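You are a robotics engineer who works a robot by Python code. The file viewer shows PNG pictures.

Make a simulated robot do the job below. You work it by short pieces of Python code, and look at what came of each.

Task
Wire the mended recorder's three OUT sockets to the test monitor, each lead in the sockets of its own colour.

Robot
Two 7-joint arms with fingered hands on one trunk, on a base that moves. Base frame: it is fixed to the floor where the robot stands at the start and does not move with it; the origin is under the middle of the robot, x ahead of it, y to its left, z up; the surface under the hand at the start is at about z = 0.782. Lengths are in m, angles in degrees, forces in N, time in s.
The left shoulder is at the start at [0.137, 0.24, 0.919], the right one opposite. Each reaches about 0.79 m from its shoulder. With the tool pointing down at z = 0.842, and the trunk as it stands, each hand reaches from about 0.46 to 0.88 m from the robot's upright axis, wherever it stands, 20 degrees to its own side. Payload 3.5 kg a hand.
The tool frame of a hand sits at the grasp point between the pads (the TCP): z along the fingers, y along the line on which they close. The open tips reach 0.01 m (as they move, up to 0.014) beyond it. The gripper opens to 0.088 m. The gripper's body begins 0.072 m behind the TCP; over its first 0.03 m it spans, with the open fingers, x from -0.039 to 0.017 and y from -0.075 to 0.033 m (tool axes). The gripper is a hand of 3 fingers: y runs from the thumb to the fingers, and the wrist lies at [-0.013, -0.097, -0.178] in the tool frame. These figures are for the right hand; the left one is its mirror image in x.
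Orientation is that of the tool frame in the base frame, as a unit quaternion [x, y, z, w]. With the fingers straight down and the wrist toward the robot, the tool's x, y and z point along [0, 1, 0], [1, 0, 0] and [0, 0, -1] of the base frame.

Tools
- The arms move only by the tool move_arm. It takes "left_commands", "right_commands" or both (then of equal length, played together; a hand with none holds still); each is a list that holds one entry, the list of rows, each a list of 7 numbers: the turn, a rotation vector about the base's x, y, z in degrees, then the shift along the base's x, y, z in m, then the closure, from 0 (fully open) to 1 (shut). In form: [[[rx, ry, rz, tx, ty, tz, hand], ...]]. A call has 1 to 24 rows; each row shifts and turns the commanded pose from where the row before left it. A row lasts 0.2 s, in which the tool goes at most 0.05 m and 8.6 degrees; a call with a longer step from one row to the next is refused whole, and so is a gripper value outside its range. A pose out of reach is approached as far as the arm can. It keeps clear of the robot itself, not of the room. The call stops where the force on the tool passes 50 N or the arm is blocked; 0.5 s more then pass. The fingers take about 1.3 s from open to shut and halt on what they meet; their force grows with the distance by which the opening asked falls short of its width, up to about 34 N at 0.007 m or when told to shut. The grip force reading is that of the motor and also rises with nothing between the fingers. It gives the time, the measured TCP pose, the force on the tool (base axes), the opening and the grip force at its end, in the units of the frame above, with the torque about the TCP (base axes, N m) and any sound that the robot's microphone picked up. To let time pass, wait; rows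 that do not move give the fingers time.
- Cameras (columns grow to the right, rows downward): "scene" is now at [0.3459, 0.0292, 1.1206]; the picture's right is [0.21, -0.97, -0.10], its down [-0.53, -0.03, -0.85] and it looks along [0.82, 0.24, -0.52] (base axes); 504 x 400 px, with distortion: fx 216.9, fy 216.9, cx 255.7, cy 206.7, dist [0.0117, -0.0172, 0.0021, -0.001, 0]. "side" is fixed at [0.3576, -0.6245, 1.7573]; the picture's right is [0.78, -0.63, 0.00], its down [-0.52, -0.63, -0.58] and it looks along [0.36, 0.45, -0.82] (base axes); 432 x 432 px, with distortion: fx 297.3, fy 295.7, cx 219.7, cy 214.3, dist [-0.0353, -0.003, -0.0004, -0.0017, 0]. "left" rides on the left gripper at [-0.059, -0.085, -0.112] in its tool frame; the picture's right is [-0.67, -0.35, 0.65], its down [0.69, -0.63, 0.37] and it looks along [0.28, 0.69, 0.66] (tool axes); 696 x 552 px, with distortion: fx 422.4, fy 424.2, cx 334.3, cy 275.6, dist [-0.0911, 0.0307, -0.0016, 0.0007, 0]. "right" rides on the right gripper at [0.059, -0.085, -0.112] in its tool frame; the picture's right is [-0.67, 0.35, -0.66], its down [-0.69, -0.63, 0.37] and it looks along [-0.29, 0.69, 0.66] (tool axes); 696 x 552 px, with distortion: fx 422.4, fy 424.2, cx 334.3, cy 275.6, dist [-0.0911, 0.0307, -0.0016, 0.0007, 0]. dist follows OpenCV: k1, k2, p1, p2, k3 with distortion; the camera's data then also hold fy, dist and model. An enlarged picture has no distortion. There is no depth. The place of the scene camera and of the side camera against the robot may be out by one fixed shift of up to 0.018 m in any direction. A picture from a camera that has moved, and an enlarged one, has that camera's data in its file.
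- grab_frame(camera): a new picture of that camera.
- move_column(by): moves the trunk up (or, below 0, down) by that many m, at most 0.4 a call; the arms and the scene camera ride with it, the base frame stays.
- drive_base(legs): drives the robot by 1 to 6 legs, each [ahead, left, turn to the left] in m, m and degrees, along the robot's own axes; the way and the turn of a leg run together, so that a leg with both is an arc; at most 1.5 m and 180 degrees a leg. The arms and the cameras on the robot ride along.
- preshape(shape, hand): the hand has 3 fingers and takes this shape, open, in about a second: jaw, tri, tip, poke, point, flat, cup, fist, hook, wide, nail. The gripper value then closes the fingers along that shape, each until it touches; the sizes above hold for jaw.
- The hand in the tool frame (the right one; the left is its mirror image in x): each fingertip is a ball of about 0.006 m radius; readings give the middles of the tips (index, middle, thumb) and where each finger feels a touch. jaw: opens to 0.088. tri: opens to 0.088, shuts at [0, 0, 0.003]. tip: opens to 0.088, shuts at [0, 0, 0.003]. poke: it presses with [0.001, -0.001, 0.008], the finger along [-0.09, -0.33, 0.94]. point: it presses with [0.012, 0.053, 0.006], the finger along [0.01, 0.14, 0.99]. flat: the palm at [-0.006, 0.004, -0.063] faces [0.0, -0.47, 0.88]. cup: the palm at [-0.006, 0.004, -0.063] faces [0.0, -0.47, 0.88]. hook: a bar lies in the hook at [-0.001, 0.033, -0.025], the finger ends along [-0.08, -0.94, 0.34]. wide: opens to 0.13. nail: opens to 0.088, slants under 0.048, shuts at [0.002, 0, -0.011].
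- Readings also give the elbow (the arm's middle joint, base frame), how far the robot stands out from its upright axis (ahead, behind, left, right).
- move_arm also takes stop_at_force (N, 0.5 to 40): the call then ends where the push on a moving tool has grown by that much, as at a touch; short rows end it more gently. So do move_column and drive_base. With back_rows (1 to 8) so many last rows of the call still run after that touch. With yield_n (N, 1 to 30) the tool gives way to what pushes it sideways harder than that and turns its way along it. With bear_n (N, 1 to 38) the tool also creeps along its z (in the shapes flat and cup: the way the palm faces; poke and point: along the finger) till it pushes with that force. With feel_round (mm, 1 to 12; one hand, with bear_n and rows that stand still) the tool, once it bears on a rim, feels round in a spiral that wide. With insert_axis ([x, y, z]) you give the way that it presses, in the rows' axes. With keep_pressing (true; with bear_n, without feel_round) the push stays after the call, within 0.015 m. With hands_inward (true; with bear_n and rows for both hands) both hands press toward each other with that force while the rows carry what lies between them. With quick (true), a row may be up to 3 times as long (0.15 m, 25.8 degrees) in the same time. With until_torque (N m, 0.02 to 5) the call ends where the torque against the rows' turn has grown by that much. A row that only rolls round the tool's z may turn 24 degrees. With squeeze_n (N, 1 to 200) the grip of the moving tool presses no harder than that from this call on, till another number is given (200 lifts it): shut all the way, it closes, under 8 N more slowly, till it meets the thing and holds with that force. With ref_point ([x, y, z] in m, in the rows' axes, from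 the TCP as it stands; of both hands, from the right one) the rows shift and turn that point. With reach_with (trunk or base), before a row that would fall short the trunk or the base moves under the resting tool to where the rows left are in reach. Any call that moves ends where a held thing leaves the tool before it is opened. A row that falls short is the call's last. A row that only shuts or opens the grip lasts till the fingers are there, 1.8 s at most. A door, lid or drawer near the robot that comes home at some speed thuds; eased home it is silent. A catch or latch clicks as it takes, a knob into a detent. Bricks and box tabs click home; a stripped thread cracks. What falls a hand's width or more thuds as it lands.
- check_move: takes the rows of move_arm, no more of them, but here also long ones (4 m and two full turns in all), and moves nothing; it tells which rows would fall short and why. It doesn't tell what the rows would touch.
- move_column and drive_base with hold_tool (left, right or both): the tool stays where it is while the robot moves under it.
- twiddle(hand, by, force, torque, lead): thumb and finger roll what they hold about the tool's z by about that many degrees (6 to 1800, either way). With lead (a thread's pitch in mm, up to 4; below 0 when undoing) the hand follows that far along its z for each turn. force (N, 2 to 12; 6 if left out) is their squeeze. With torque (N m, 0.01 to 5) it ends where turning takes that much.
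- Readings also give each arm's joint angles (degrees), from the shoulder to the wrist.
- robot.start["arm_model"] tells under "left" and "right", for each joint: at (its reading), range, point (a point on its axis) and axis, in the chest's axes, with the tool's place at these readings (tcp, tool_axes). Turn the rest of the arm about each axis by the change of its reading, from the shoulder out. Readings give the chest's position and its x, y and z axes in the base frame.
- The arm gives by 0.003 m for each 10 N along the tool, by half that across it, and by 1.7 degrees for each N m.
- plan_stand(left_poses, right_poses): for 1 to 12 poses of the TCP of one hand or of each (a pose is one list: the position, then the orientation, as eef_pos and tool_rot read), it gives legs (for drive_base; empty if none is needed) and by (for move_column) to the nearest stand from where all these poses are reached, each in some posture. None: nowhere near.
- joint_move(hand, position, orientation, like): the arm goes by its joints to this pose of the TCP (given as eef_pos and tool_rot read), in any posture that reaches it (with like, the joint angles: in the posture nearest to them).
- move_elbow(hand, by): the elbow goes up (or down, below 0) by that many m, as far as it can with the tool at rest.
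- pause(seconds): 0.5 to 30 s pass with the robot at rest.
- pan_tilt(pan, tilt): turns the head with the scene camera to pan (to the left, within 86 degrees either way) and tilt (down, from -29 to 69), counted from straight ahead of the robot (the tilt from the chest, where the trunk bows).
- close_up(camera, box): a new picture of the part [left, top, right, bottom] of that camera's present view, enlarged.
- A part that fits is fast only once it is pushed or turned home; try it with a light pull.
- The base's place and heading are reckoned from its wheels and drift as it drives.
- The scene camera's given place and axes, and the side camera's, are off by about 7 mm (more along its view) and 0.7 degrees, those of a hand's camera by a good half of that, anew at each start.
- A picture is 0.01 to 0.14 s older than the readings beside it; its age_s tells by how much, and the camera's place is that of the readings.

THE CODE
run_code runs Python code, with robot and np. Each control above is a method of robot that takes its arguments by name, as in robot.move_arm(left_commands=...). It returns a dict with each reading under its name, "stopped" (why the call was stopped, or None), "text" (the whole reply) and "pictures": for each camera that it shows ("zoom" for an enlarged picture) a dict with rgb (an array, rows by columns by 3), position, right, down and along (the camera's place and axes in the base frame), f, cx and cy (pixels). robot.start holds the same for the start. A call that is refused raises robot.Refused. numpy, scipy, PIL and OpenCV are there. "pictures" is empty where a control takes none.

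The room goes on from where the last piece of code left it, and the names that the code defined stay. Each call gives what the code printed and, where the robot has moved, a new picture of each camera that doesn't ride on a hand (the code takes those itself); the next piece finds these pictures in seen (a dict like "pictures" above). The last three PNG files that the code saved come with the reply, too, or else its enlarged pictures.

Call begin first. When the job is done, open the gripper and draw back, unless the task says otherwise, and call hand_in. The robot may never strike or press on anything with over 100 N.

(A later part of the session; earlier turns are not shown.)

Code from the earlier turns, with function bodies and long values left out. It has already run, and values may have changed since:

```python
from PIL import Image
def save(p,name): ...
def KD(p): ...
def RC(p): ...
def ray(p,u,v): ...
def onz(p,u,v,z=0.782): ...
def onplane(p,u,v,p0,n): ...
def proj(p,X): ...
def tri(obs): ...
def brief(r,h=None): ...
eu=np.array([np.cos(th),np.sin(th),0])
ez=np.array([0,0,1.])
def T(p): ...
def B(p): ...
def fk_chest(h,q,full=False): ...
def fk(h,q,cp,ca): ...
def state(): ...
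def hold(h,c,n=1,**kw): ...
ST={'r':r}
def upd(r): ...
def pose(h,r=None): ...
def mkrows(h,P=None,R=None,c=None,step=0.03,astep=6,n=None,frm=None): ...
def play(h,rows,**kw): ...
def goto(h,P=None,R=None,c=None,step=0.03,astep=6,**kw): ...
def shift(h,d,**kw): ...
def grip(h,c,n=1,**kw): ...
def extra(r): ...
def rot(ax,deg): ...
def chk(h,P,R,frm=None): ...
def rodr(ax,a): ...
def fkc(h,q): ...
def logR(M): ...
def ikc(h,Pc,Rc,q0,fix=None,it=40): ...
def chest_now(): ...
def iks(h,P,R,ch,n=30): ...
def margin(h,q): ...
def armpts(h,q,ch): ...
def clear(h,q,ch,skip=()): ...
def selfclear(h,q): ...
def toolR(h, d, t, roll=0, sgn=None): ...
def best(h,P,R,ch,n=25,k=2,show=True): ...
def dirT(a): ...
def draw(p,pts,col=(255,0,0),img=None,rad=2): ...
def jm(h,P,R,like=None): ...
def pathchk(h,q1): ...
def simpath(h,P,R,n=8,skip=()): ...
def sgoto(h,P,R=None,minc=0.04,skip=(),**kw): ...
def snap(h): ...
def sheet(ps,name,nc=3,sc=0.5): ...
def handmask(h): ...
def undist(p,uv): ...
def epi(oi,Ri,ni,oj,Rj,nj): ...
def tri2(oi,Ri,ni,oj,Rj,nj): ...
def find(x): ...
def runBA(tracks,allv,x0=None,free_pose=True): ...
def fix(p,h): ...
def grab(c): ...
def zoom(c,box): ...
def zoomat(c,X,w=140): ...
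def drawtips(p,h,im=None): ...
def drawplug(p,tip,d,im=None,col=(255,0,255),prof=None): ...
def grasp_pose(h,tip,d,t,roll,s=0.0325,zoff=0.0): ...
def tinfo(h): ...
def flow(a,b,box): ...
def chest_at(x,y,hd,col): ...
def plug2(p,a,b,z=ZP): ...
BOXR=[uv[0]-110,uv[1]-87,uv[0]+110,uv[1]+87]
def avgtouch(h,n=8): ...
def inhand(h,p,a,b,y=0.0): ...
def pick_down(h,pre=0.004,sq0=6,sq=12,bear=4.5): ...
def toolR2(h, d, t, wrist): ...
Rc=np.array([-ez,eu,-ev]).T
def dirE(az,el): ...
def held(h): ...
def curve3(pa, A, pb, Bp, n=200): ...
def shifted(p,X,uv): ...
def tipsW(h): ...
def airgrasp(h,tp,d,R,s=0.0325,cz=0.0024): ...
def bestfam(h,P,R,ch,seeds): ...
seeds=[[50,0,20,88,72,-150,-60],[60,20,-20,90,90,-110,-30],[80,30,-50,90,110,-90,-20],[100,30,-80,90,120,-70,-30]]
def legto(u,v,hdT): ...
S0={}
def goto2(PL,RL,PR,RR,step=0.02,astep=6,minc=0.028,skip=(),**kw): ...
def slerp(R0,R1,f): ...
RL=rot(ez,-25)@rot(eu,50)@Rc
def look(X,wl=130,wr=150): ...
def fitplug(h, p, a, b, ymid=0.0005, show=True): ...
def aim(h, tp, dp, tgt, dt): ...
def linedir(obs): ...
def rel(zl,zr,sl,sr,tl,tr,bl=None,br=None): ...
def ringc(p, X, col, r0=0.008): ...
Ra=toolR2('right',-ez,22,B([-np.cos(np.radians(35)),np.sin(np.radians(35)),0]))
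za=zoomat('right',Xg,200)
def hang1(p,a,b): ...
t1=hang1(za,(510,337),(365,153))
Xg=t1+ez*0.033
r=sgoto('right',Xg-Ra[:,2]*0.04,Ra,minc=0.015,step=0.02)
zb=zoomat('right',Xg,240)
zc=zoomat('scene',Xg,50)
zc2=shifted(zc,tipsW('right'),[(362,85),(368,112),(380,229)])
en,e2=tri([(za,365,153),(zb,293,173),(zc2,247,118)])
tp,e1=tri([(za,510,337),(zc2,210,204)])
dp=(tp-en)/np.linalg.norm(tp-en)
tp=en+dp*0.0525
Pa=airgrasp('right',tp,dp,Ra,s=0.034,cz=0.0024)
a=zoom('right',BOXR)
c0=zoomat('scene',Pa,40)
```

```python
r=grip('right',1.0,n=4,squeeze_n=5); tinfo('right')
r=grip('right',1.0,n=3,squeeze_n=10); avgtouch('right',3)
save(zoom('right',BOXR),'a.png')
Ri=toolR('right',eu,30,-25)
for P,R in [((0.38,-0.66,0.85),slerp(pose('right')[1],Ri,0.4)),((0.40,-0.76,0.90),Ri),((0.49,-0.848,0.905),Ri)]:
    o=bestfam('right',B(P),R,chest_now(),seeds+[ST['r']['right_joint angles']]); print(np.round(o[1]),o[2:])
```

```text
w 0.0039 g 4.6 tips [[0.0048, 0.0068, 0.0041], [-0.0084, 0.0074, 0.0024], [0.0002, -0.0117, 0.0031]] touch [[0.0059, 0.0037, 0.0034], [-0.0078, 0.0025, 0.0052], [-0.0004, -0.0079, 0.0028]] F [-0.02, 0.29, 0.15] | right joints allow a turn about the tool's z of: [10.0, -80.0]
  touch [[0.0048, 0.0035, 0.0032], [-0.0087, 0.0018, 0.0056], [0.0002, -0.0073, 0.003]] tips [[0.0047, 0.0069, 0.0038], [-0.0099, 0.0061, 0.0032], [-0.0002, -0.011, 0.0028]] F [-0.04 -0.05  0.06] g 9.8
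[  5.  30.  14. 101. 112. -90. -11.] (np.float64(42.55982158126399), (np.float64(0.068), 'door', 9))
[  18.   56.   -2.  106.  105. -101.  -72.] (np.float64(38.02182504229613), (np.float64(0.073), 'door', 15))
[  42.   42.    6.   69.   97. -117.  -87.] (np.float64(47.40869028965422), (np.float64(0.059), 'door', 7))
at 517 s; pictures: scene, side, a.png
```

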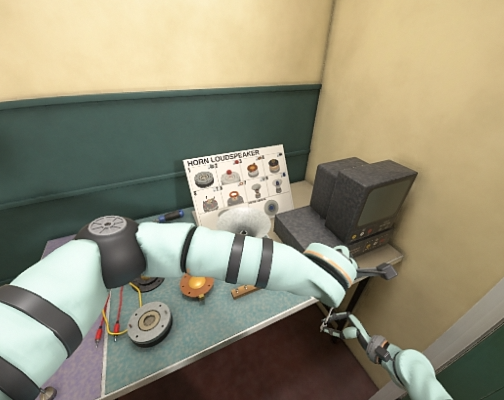

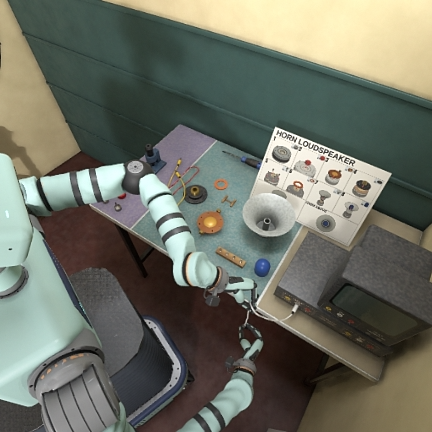

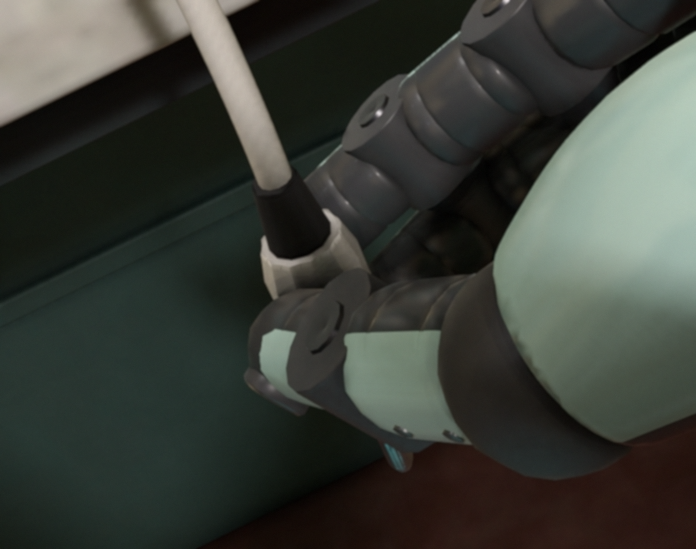

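```python
R0_=pose('right')[1]
r=goto2(B([0.40,-0.645,0.955]),RL,B([0.385,-0.72,0.79]),slerp(R0_,Ri,0.5),minc=0.025,step=0.015); tinfo('right')
if r and held('right'): r=goto2(B([0.41,-0.665,0.91]),RL,B([0.425,-0.81,0.89]),Ri,minc=0.025,step=0.015); tinfo('right')
if r and held('right'): r=goto2(B([0.42,-0.68,0.90]),RL,S0['mw']-eu*0.06+ez*0.006,Ri,minc=0.02,step=0.015,skip=('rec','mon')); tinfo('right')
brief(ST['r']); zl,zr=look(S0['mw']-eu*0.035,170,170); save(grab('left'),'c.png')
```

```text
NOT MOVED right ((np.float64(0.022), 'door', 9), 40, array([ 11.,  45.,  -1.,  81., 123., -80., -43.]))
  w 0.0032 g 9.8 tips [[0.0045, 0.0072, 0.0031], [-0.0099, 0.0061, 0.0032], [-0.0004, -0.0118, 0.0024]] touch [[0.0037, 0.004, 0.0033], [-0.0076, 0.0018, 0.0054], [-0.0003, -0.007, 0.0036]] F [0.0, 0.1, 0.31] | 
t=516.7 stopped=None base=[0.1574, -0.2238, -1.5] chest=[0.1616, -0.2234, 1.173] travel=[-0.252, 0.203]
 left: pos=[0.5706, -0.4889, 0.9858] q=[0.706, 0.62, -0.255, 0.226] F=[0.6, 0.5, -0.3] w=0.0001 g=20.6 j=[94.3, 9.4, -82.3, 90.9, 53.0, -66.3, 146.1] elb=[0.5163, -0.0715, 1.1614]
 right: pos=[0.581, -0.4735, 0.7448] q=[0.67, 0.489, 0.448, -0.332] F=[-0.6, -1.1, -0.3] w=0.0032 g=9.8 j=[-4.0, 26.8, -5.0, 87.2, 116.1, -36.5, -4.1] elb=[0.1651, -0.5942, 0.9011]
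at 517 s; pictures: a.png, b.png, c.png
```

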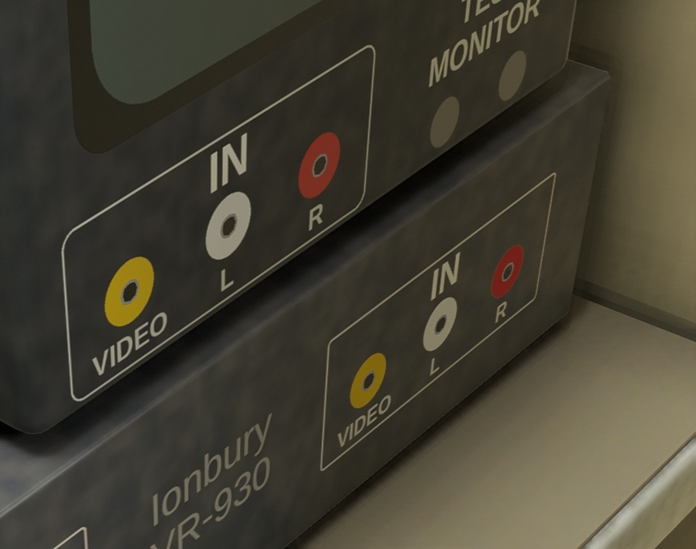

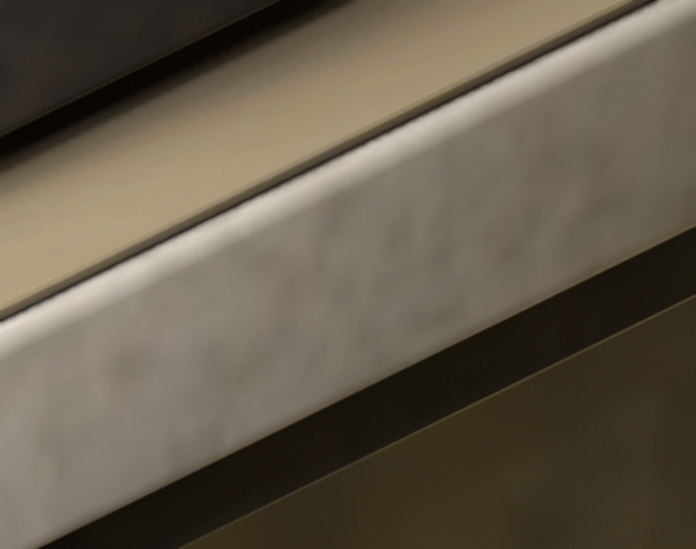

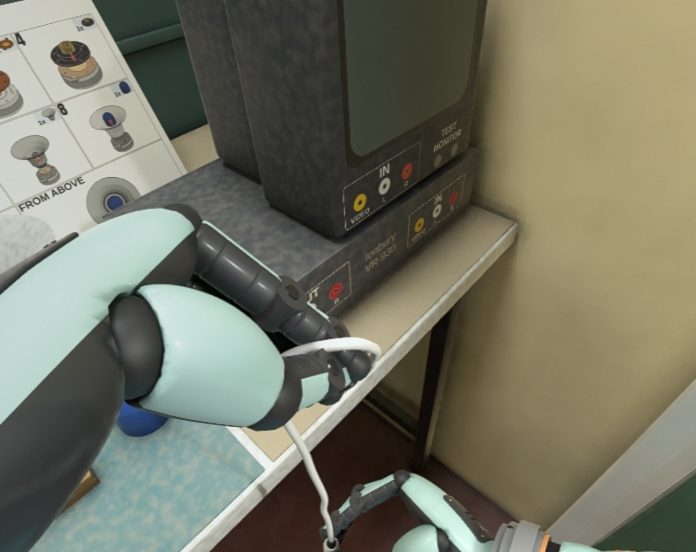

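```python
r=goto2(B([0.40,-0.63,0.95]),RL,B([0.385,-0.69,0.78]),slerp(R0_,Ri,0.75),minc=0.025,step=0.015); tinfo('right')
if r and held('right'): r=goto2(B([0.41,-0.65,0.92]),RL,B([0.415,-0.78,0.86]),Ri,minc=0.025,step=0.015); tinfo('right')
if r and held('right'): r=goto2(B([0.42,-0.68,0.90]),RL,S0['mw']-eu*0.06+ez*0.006,Ri,minc=0.02,step=0.015,skip=('rec','mon')); tinfo('right')
brief(ST['r']); zl,zr=look(S0['mw']-eu*0.035,170,170); save(grab('left'),'c.png')
```

```text
w 0.0039 g 9.8 tips [[0.0038, 0.0061, 0.0036], [-0.0087, 0.0046, 0.0021], [0.0007, -0.0107, 0.0032]] touch [[0.0047, 0.0029, 0.0027], [-0.0088, 0.0023, 0.0067], [0.0005, -0.0079, 0.0032]] F [0.0, 0.7, -0.2] | left joints allow a turn about the tool's z of: [150.0, -50.0] | right joints allow a turn about the tool's z of: [100.0, -100.0]
  w 0.0035 g 10.5 tips [[0.0052, 0.0058, 0.0043], [-0.0088, 0.0047, 0.0025], [0.0006, -0.0116, 0.0023]] touch [[0.0046, 0.0027, 0.0029], [-0.0086, 0.0016, 0.0072], [0.0012, -0.0079, 0.0027]] F [0.3, -0.5, -0.2] | left joints allow a turn about the tool's z of: [120.0, -60.0] | right joints allow a turn about the tool's z of: [130.0, -110.0]
  w 0.0036 g 10.2 tips [[0.0052, 0.0058, 0.0043], [-0.0088, 0.0047, 0.0025], [0.0006, -0.0116, 0.0023]] touch [[0.0054, 0.0031, 0.0037], [-0.0081, 0.0011, 0.0067], [-0.0004, -0.0085, 0.0033]] F [-0.6, 0.4, -0.1] | left joints allow a turn about the tool's z of: [90.0, -40.0] | right joints allow a turn about the tool's z of: [150.0, -210.0]
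t=525.8 stopped=None base=[0.1574, -0.2238, -1.5] chest=[0.1625, -0.2246, 1.1759] travel=[-0.252, 0.203]
 left: pos=[0.6079, -0.5198, 0.9017] q=[0.703, 0.623, -0.257, 0.226] F=[-0.6, -0.5, 1.0] w=0.0001 g=19.8 j=[87.7, -1.1, -87.7, 68.5, 43.5, -50.4, 138.7] elb=[0.4917, -0.1073, 1.1127]
 right: pos=[0.7195, -0.6605, 0.9055] q=[-0.203, 0.923, -0.165, 0.283] F=[-0.6, 0.4, -0.1] w=0.0036 g=10.2 j=[39.9, 54.4, -10.8, 71.6, 107.5, -100.4, -90.4] elb=[0.3656, -0.6836, 1.0493]
at 526 s; pictures: scene, side, a.png, b.png, c.png
```

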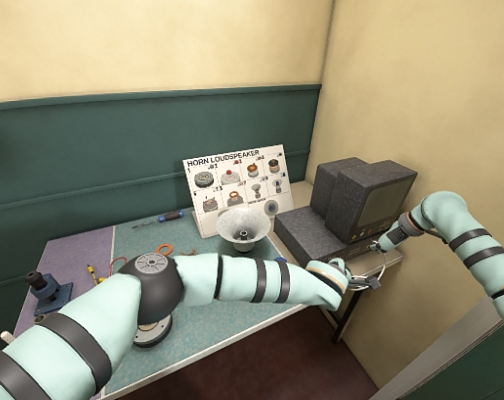

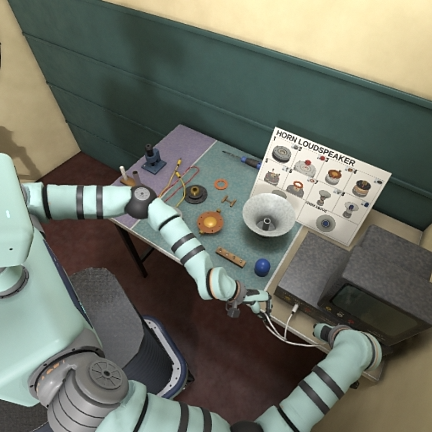

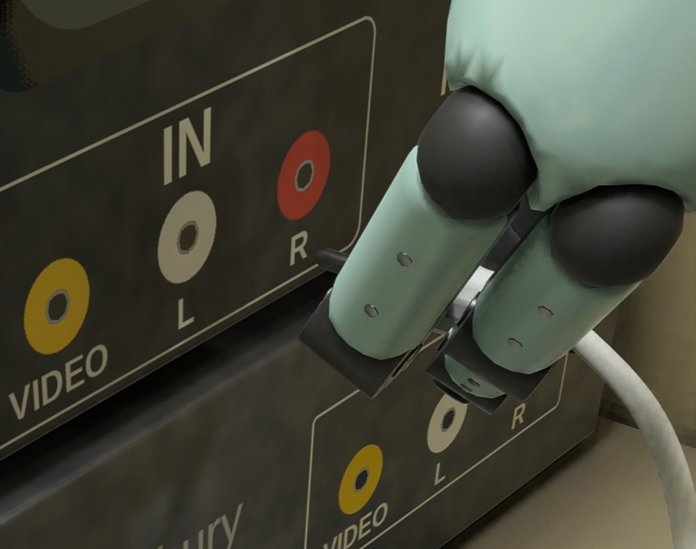

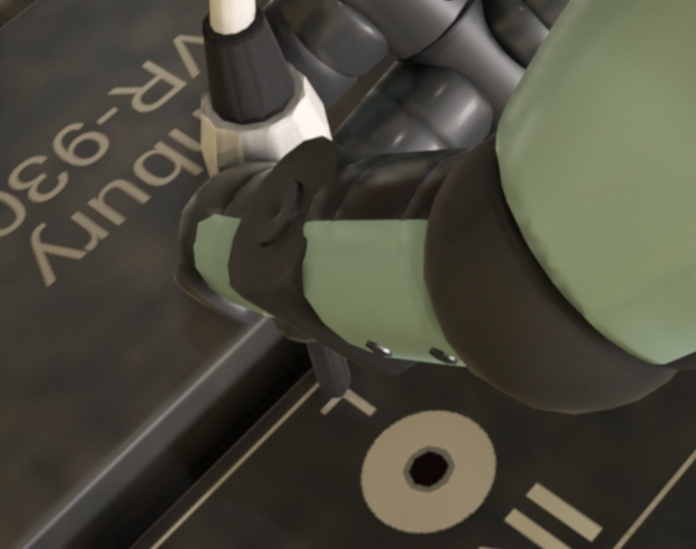

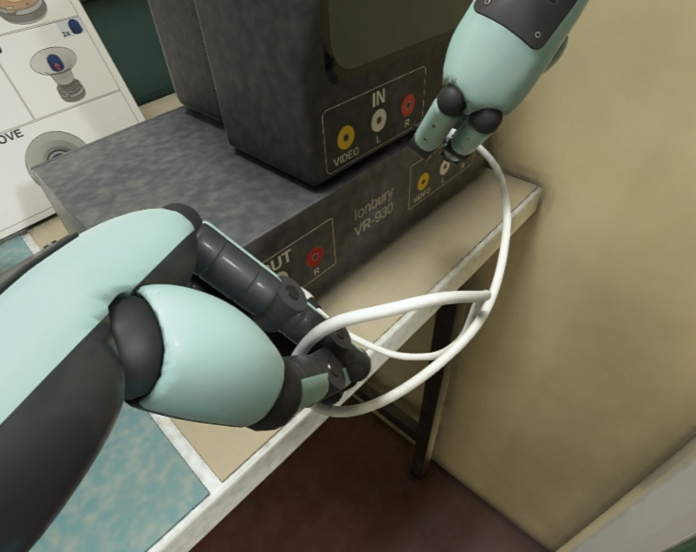

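```python
Xs,Xt,d=rel(zl,zr,(188,236),(428.5,468),(319,256),(337,393),(583,339),(233,22))
Xe,e=tri([(zl,583,339),(zr,233,22)]); print(np.linalg.norm(Xt-Xe),e,T((Xt-Xe)/np.linalg.norm(Xt-Xe)))
tp,dp=fitplug('right',zr,(337,393),(233,22),ymid=-0.0025)
```

```text
socket [ 0.5436 -0.8485  0.9001] [0.0008, 0.0008] tip [ 0.5203 -0.8557  0.9002] [0.0011, 0.0011] tip->socket mm [23.31  7.21 -0.09]
  dir [ 0.9968 -0.0702 -0.039 ]
0.05256780811152732 [0.0014, 0.0014] [ 0.9969 -0.0687 -0.0389]
  tool: tip [-0.0294 -0.0044  0.0253] grip pt [-0.002  -0.0025  0.007 ] t 33.7 yaw -3.2 | table: tip [ 0.5213 -0.8556  0.9008] dir [ 0.9967 -0.0735 -0.0335]
at 526 s; pictures: none, as the robot has not moved
```

```python
Pr,Rr=aim('right',Xt,d,Xs-eu*0.004,eu)
r=sgoto('right',Pr,Rr,minc=0.008,step=0.005,astep=2); tinfo('right')
zl,zr=look(Xs-eu*0.012,116,150)
```

```text
w 0.0036 g 9.7 tips [[0.0042, 0.0074, 0.004], [-0.0088, 0.0047, 0.0025], [0.0006, -0.0116, 0.0023]] touch [[0.0045, 0.0029, 0.0036], [-0.0072, 0.001, 0.0065], [0.0003, -0.0081, 0.0034]] F [0.5, 0.2, 0.1] | right joints allow a turn about the tool's z of: [150.0, -220.0]
at 527 s; pictures: scene, side, a.png, b.png
```

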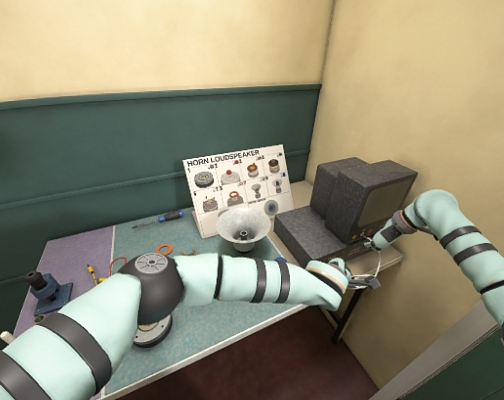

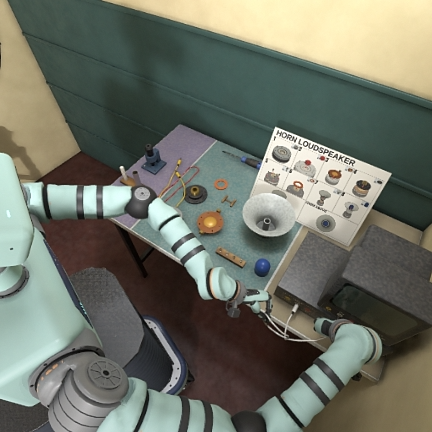

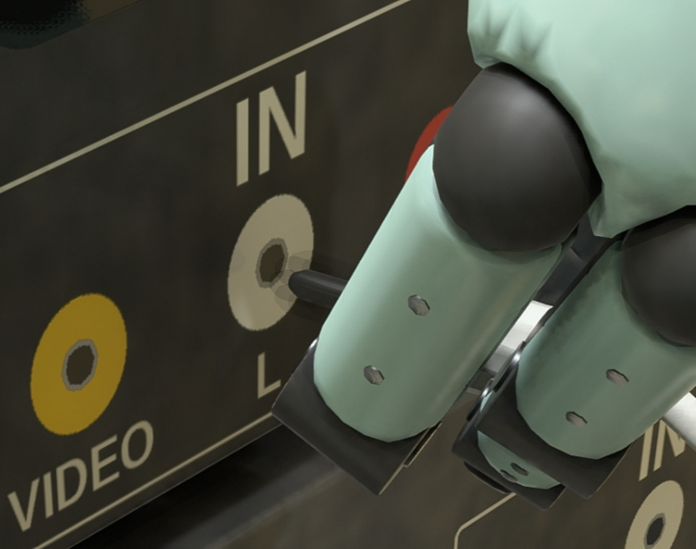

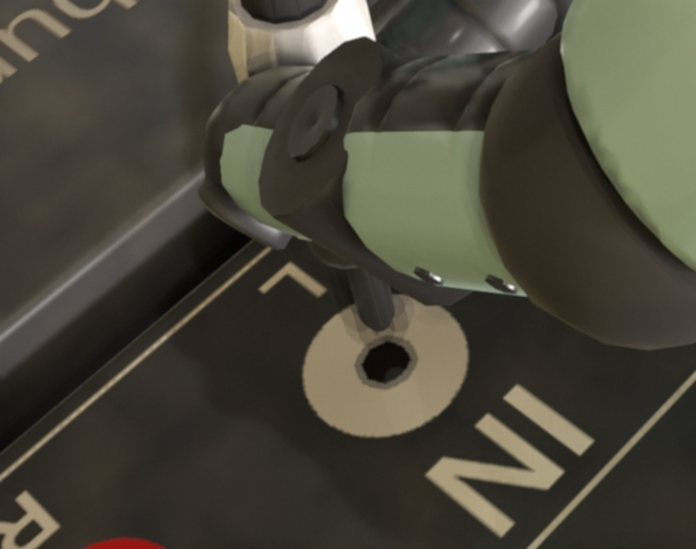

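```python
def push(h,dist,f,**kw):
    P1=pose(h)[0]; r=shift(h,eu*dist,step=0.001,stop_at_force=f,**kw); ex=extra(r)
    upd(robot.pause(seconds=0.5)); print('  moved',np.round(T(pose(h)[0]-P1)*1000,1),'F',np.round(T(ST['r'][h+'_mean force']),1),'g',r[h+'_grip_force'],'SNAP' if 'snap' in ex else '', [l for l in ex.split(' | ') if 'heard' in l or 'left the' in l]); return 'snap' in ex
Xs,Xt,_=rel(zl,zr,(272,262),(386,362),(292,282),(381,325))
dl=Xs-Xt; lat=dl-eu*(dl@eu); shift('right',lat)
push('right',0.018,3.5)
zl,zr=look(Xs-eu*0.012,116,150)
```

```text
socket [ 0.5437 -0.8483  0.9004] [0.0012, 0.0012] tip [ 0.5397 -0.8472  0.8995] [0.0013, 0.0013] tip->socket mm [ 3.94 -1.06  0.93]
STOPPED stopped in row 11 (right hand): the force on the tool changed by as much as was asked; the commanded pose now lies on the row's line, as far along as the tool got
  moved [ 8.7 -1.9 -0.9] F [-1.6  0.5 -0.4] g 10.4  []
at 531 s; pictures: scene, side, a.png, b.png
```

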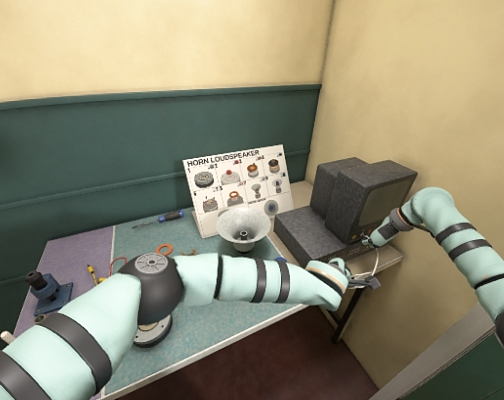

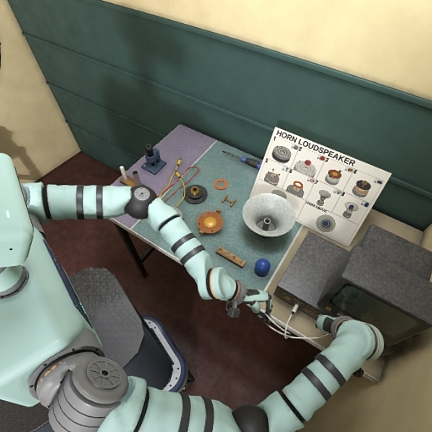

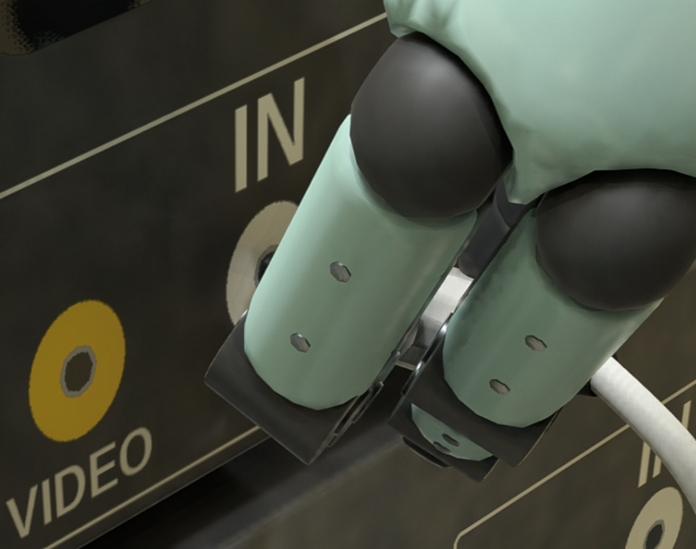

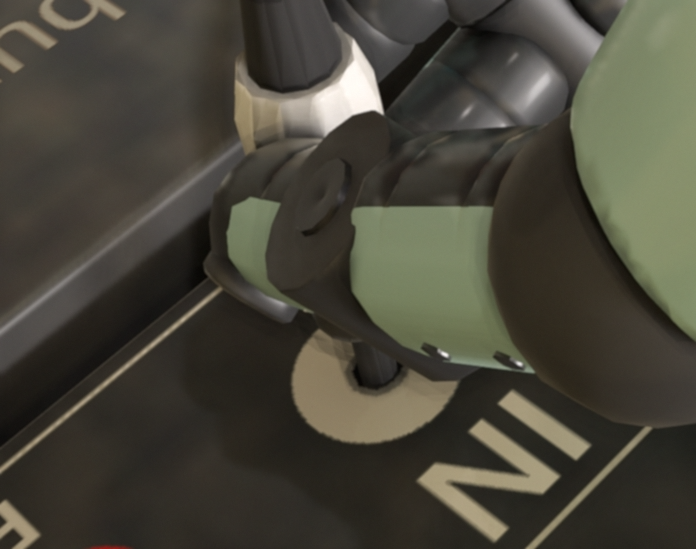

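```python
s=push('right',0.012,7,squeeze_n=13)
if not s: grip('right',1.0,n=2,squeeze_n=20); tinfo('right'); s=push('right',0.014,14); tinfo('right')
zl,zr=look(Xs-eu*0.012,116,150)
```

```text
STOPPED stopped in row 10 (right hand): the force on the tool changed by as much as was asked; the commanded pose now lies on the row's line, as far along as the tool got
  moved [7.4 0.4 1.5] F [-3.3  0.5  1.4] g 13.0  []
  w 0.0015 g 19.8 tips [[0.0047, 0.0072, 0.0037], [-0.0093, 0.005, 0.0024], [-0.0015, -0.0098, 0.0024]] touch [[0.0045, 0.0043, 0.0024], [-0.0054, 0.0031, 0.0092], [0.0003, -0.006, 0.003]] F [-3.68, -0.34, 2.03] | right joints allow a turn about the tool's z of: [160.0, -220.0]
STOPPED stopped in row 14 (right hand): the force on the tool changed by as much as was asked; the commanded pose now lies on the row's line, as far along as the tool got
  moved [10.1 -0.1  0.8] F [-7.   0.7  3.5] g 19.6 SNAP ['heard: snap']
  w 0.002 g 20.2 tips [[0.0066, 0.0069, 0.004], [-0.0093, 0.005, 0.0024], [0.0026, -0.01, 0.0015]] touch [[0.0069, 0.0053, 0.0039], [-0.0049, 0.0041, 0.0097], [0.0027, -0.0069, 0.003]] F [-6.85, -1.47, 3.53] |
at 538 s; pictures: scene, side, a.png, b.png
```

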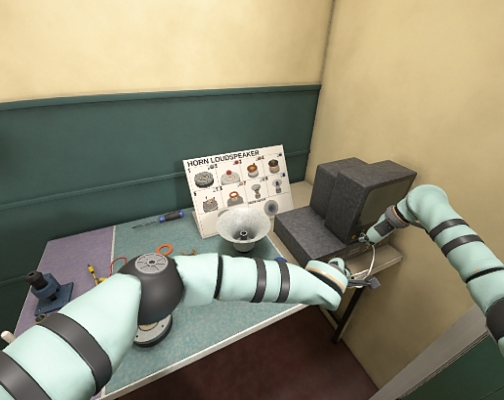

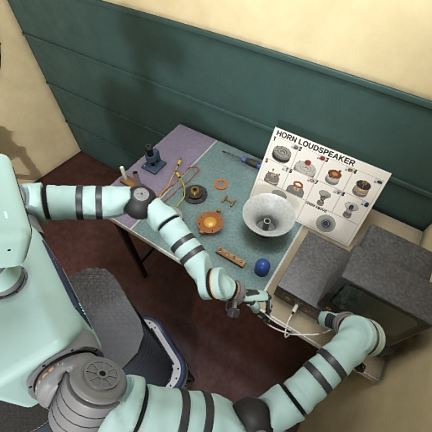

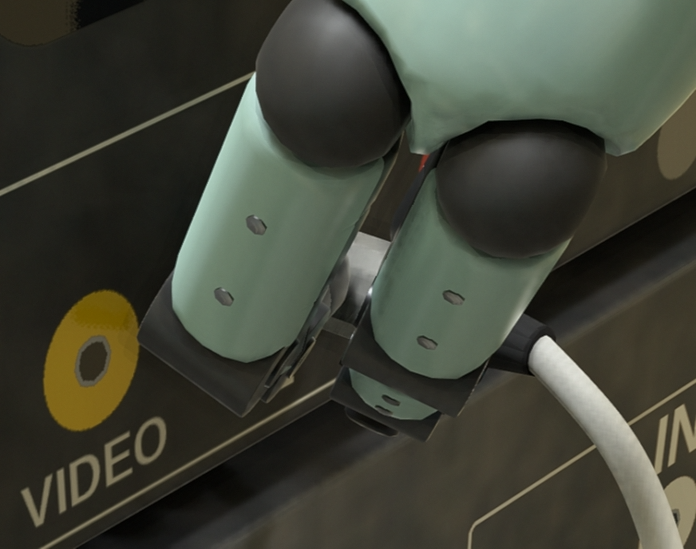

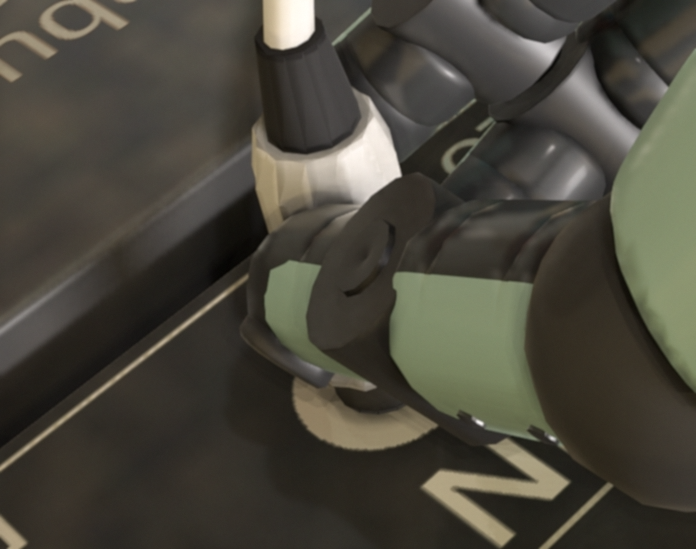

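```python
def release(h,c=0.72):
    shift(h,-eu*0.003); grip(h,c,n=2,squeeze_n=200); tinfo(h)
    P,R=pose(h); shift(h,-R[:,2]*0.03,step=0.008)
release('right')
r=sgoto('right',S0['mw']+B([-0.085,0.0,0.06]),toolR('right',eu,32,-25),minc=0.015,step=0.01)
zl,zr=look(S0['mw']-eu*0.018,116,150)
r=sgoto('left',B([0.41,-0.70,0.85]),rot(ez,-25)@rot(eu,62)@Rc,minc=0.015,step=0.01,stop_at_force=2.5)
save(grab('left'),'c.png'); brief(ST['r'])
```

```text
w 0.0244 g 0.0 tips [[0.0045, 0.0191, 0.0035], [-0.0087, 0.0189, 0.0032], [0.0011, -0.0198, 0.0016]] touch None F [-0.77, -0.08, 0.99] | right joints allow a turn about the tool's z of: [160.0, -220.0]
t=545.8 stopped=None base=[0.1574, -0.2238, -1.5] chest=[0.1639, -0.2245, 1.1745] travel=[-0.252, 0.203]
 left: pos=[0.6046, -0.5404, 0.8517] q=[0.726, 0.641, -0.187, 0.166] F=[0.2, 0.2, 1.1] w=0.0001 g=19.4 j=[88.1, -14.5, -91.1, 47.9, 53.6, -50.8, 125.0] elb=[0.4568, -0.1643, 1.1004]
 right: pos=[0.6989, -0.6671, 0.9587] q=[-0.204, 0.918, -0.162, 0.299] F=[0.6, -0.3, 0.1] w=0.0244 g=0.0 j=[37.8, 61.3, -8.2, 80.0, 115.2, -103.5, -85.0] elb=[0.3471, -0.7086, 1.0705]
at 546 s; pictures: scene, side, a.png, b.png, c.png
```

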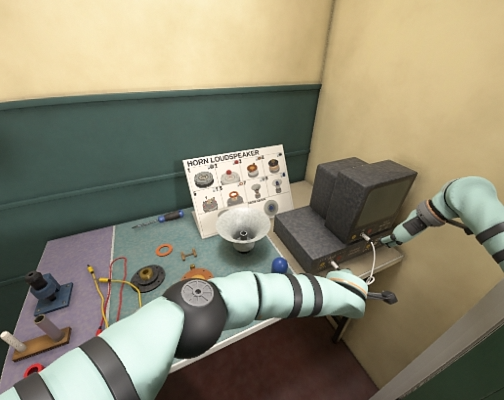

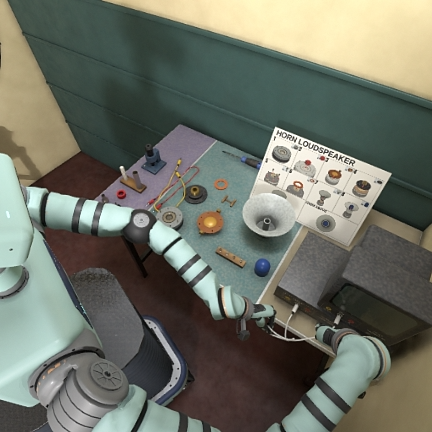

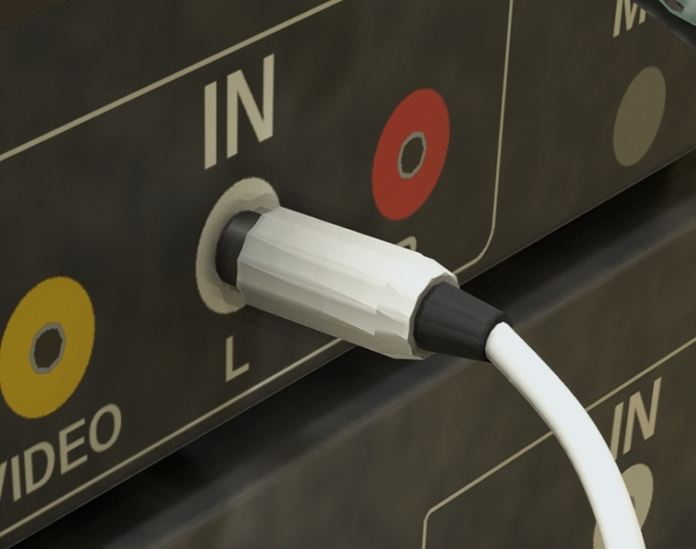

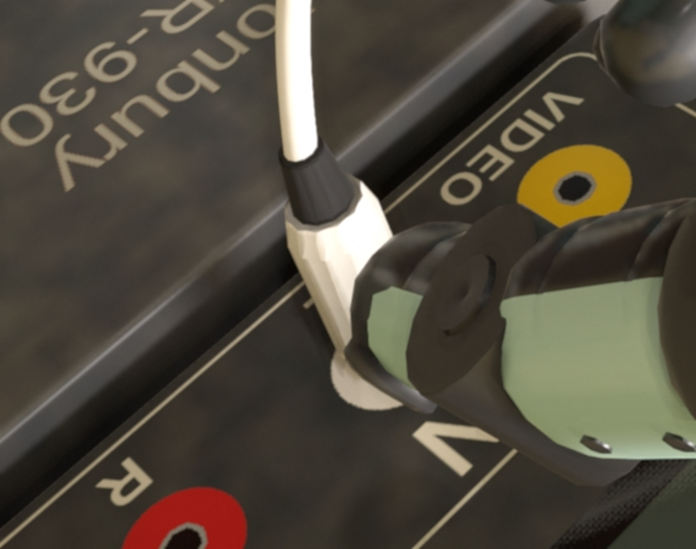

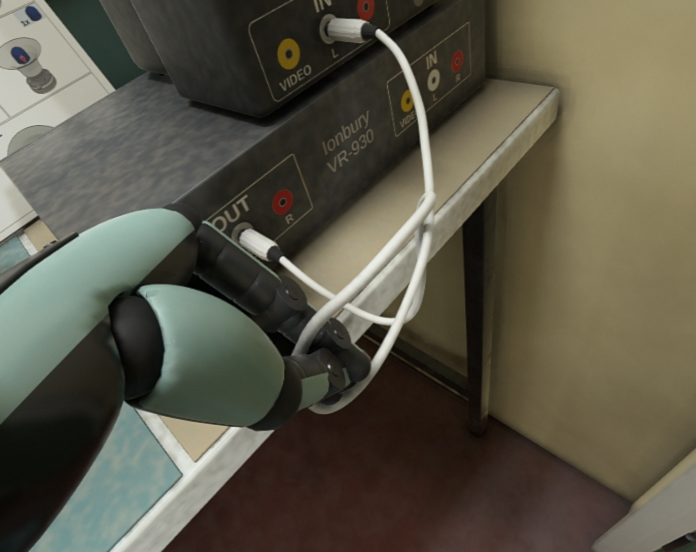

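```python
grip('left',0.35,n=3,squeeze_n=200); a=grab('left')
P,R=pose('left'); r=shift('left',-R[:,2]*0.07,step=0.005,stop_at_force=2); tinfo('left')
upd(robot.pause(seconds=1)); b=grab('left'); sheet([a,b],'a.png',2,1); save(zoomat('side',B([0.45,-0.75,0.85]),110),'b.png')
```

```text
w 0.0558 g 0.0 tips [[-0.005, 0.034, 0.0026], [0.0088, 0.0345, 0.0031], [-0.0012, -0.0337, 0.0023]] touch None F [0.6, -0.4, -0.1] | left joints allow a turn about the tool's z of: [100.0, -30.0]
at 552 s; pictures: scene, side, a.png, b.png
```

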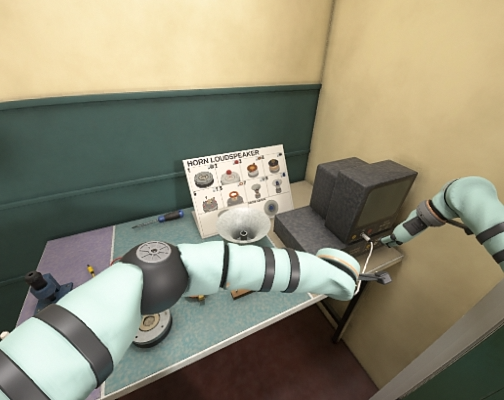

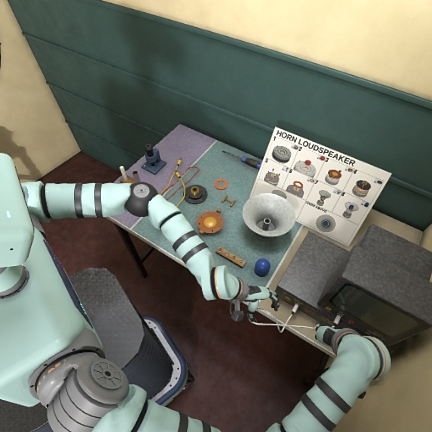

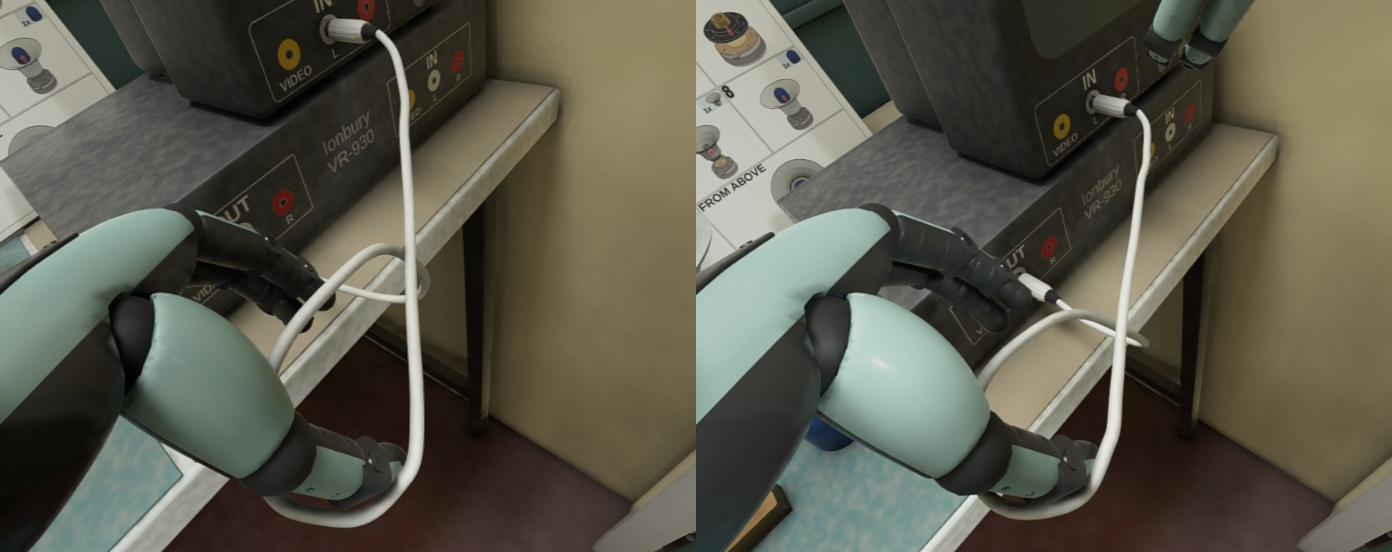

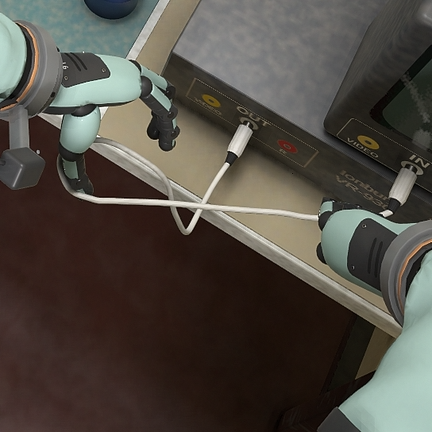

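```python
RLs=rot(ez,5)@rot(eu,25)@Rc
r=sgoto('left',B([0.41,-0.69,0.92]),RLs,minc=0.015,step=0.008,astep=3,stop_at_force=2); a=grab('left'); brief(ST['r'],'left')
if r and not r['stopped']:
    r=shift('left',B([0.0,0.06,0.04]),step=0.005,stop_at_force=2); upd(robot.pause(seconds=1)); tinfo('left')
b=grab('left'); sheet([a,b],'a.png',2,1); save(zoomat('side',B([0.45,-0.72,0.85]),120),'b.png')
```

```text
t=555.6 stopped=None base=[0.1574, -0.2238, -1.5] chest=[0.1611, -0.2252, 1.1764] travel=[-0.252, 0.203]
 left: pos=[0.6016, -0.5295, 0.9225] q=[0.469, 0.703, -0.297, 0.446] F=[0.5, -0.2, -0.3] w=0.0573 g=0.1 j=[60.7, -13.3, -70.6, 68.5, 0.5, -75.6, 173.0] elb=[0.4217, -0.1271, 0.9974]
  w 0.0573 g 0.1 tips [[-0.005, 0.034, 0.0026], [0.0088, 0.0345, 0.0031], [0.0007, -0.0349, 0.0033]] touch None F [-0.03, -0.04, 0.08] |
at 560 s; pictures: scene, side, a.png, b.png
```

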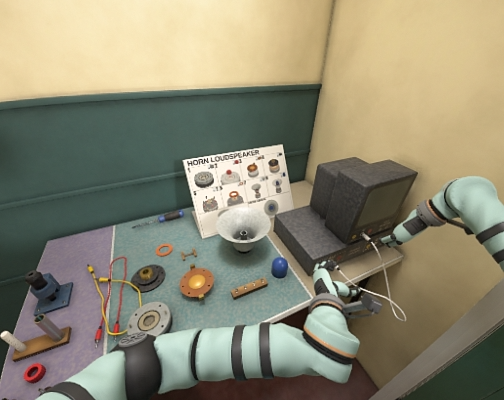

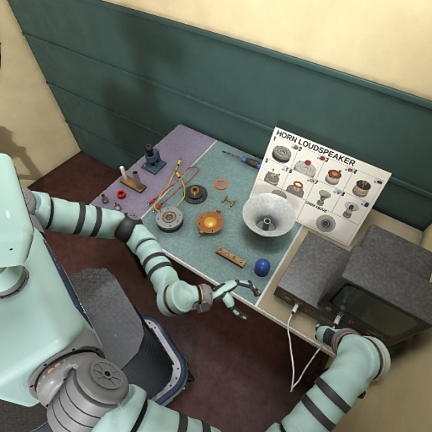

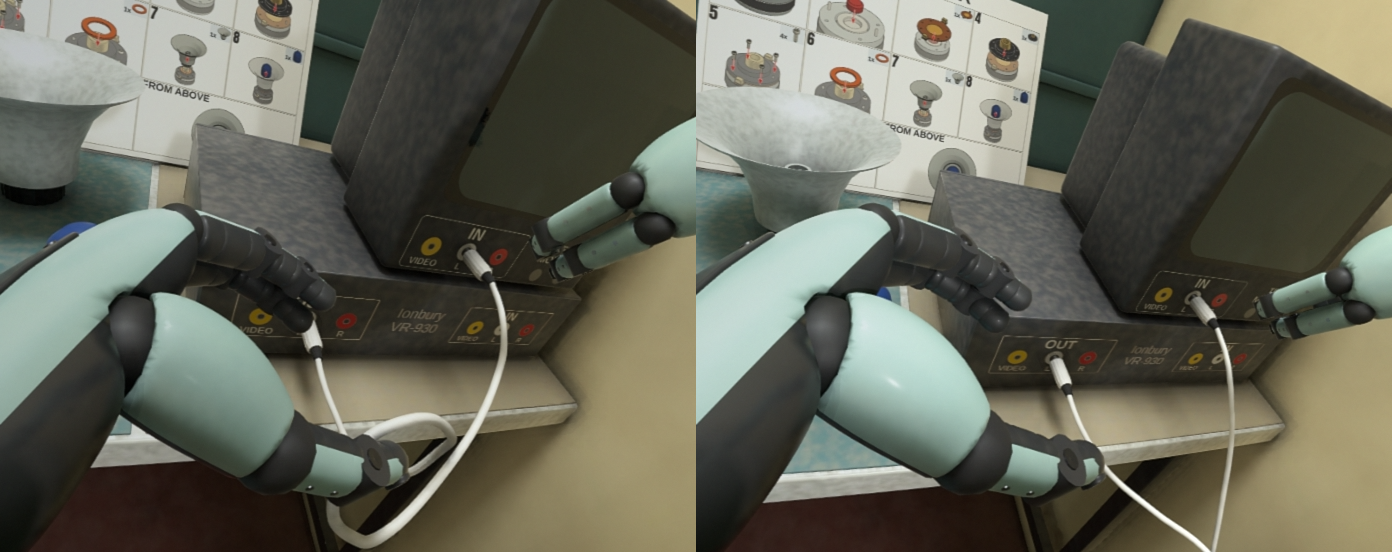

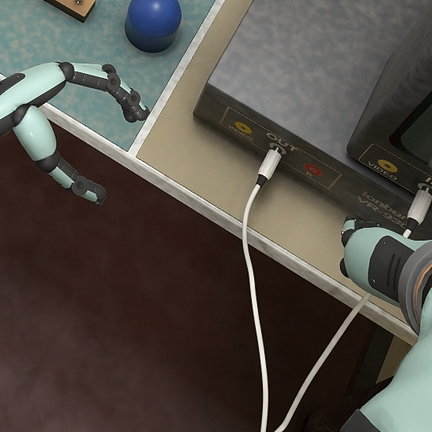

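```python
r=sgoto('left',B([0.45,-0.48,1.08]),rot(ez,-15)@rot(eu,45)@Rc,minc=0.02,step=0.03)
r=sgoto('left',B([0.52,-0.25,1.18]),rot(ez,-25)@rot(eu,45)@Rc,minc=0.02,step=0.04)
r=sgoto('right',B([0.44,-0.76,1.04]),toolR('right',dirT(-5),30,-25),minc=0.02,step=0.03)
r=sgoto('right',B([0.46,-0.58,1.12]),toolR('right',dirT(-20),25,-15),minc=0.02,step=0.04)
brief(ST['r']); print(ST['r']['stands out'])
STAND2=list(ST['r']['robot x, y, heading']); SIDE_REF=zoom('side',[260,215,432,387])
print(legto(0.16,-0.02,0))
```

```text
t=567.8 stopped=None base=[0.1574, -0.2238, -1.5] chest=[0.1631, -0.2217, 1.1744] travel=[-0.252, 0.203]
 left: pos=[0.5701, -0.0764, 1.1787] q=[0.694, 0.61, -0.285, 0.255] F=[-0.4, -0.3, 0.5] w=0.0573 g=0.0 j=[46.1, 55.8, 4.7, 130.9, 115.7, -103.4, 105.3] elb=[0.4057, 0.2328, 1.0723]
 right: pos=[0.6156, -0.41, 1.1189] q=[-0.009, 0.968, -0.13, 0.215] F=[0.3, 0.5, 0.1] w=0.0244 g=0.0 j=[70.9, 65.1, -32.2, 117.3, 122.2, -103.6, -2.1] elb=[0.4179, -0.6816, 1.1798]
[0.483, 0.253, 0.539, 0.527]
[[-0.005586023874873567, 0.2536093414683216, 0.0], [0.0, 0.0, 19.3]]
at 568 s; pictures: scene, side, 965_zoom.png
```

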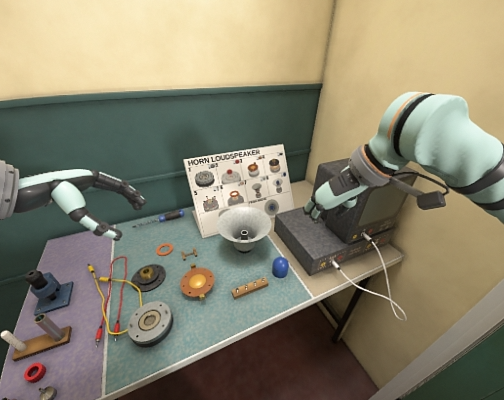

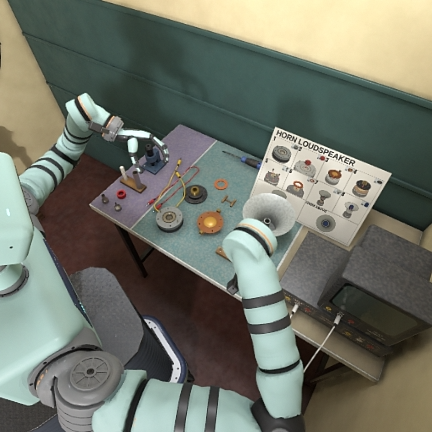

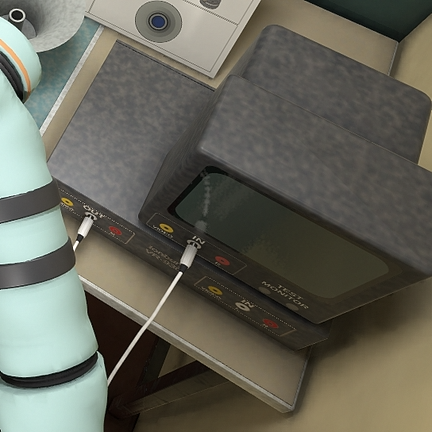

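```python
r=upd(robot.drive_base(legs=legto(0.16,-0.02,0))); brief(r); print(extra(r))
r=upd(robot.move_column(by=-0.07)); 
upd(robot.pan_tilt(pan=-5,tilt=28))
r=sgoto('right',B([0.70,-0.14,1.0]),toolR('right',dirT(-15),5,-10),minc=0.03,step=0.04)
rp=grab('right'); save(rp,'a.png'); za=zoomat('right',B([0.81,-0.04,0.79]),200); save(za,'b.png'); save(zoomat('scene',B([0.72,-0.08,0.79]),150),'c.png'); brief(ST['r'])
```

```text
t=570.9 stopped=None base=[0.1539, 0.0332, 17.5] chest=[0.1623, 0.0348, 1.1733] travel=[-0.251, 0.204]
 left: pos=[0.4997, 0.3052, 1.179] q=[0.583, 0.718, -0.238, 0.297] F=[0.3, -0.5, 0.2] w=0.0573 g=0.1 j=[46.2, 55.9, 4.5, 130.8, 115.8, -103.5, 105.4] elb=[0.2389, 0.547, 1.0802]
 right: pos=[0.6536, 0.0059, 1.1184] q=[-0.169, 0.953, -0.092, 0.233] F=[0.1, -0.4, 0.4] w=0.0244 g=0.0 j=[71.0, 65.0, -32.2, 117.2, 122.2, -103.6, -2.1] elb=[0.5541, -0.3144, 1.1781]

t=574.9 stopped=None base=[0.1539, 0.0332, 17.5] chest=[0.1881, 0.0432, 1.1004] travel=[-0.181, 0.274]
 left: pos=[0.4993, 0.3056, 1.1086] q=[0.583, 0.719, -0.237, 0.296] F=[-0.4, 0.7, -0.1] w=0.0573 g=0.1 j=[50.7, 97.0, -10.1, 135.4, 117.6, -55.7, 88.8] elb=[0.1519, 0.5795, 1.1559]
 right: pos=[0.7084, 0.0784, 1.0003] q=[-0.03, 0.995, -0.083, 0.047] F=[0.1, 0.1, -0.3] w=0.0244 g=0.2 j=[89.1, 58.5, -54.7, 96.0, 124.8, -91.4, 7.0] elb=[0.6039, -0.2447, 1.1243]
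at 575 s; pictures: scene, side, a.png, b.png, c.png
```

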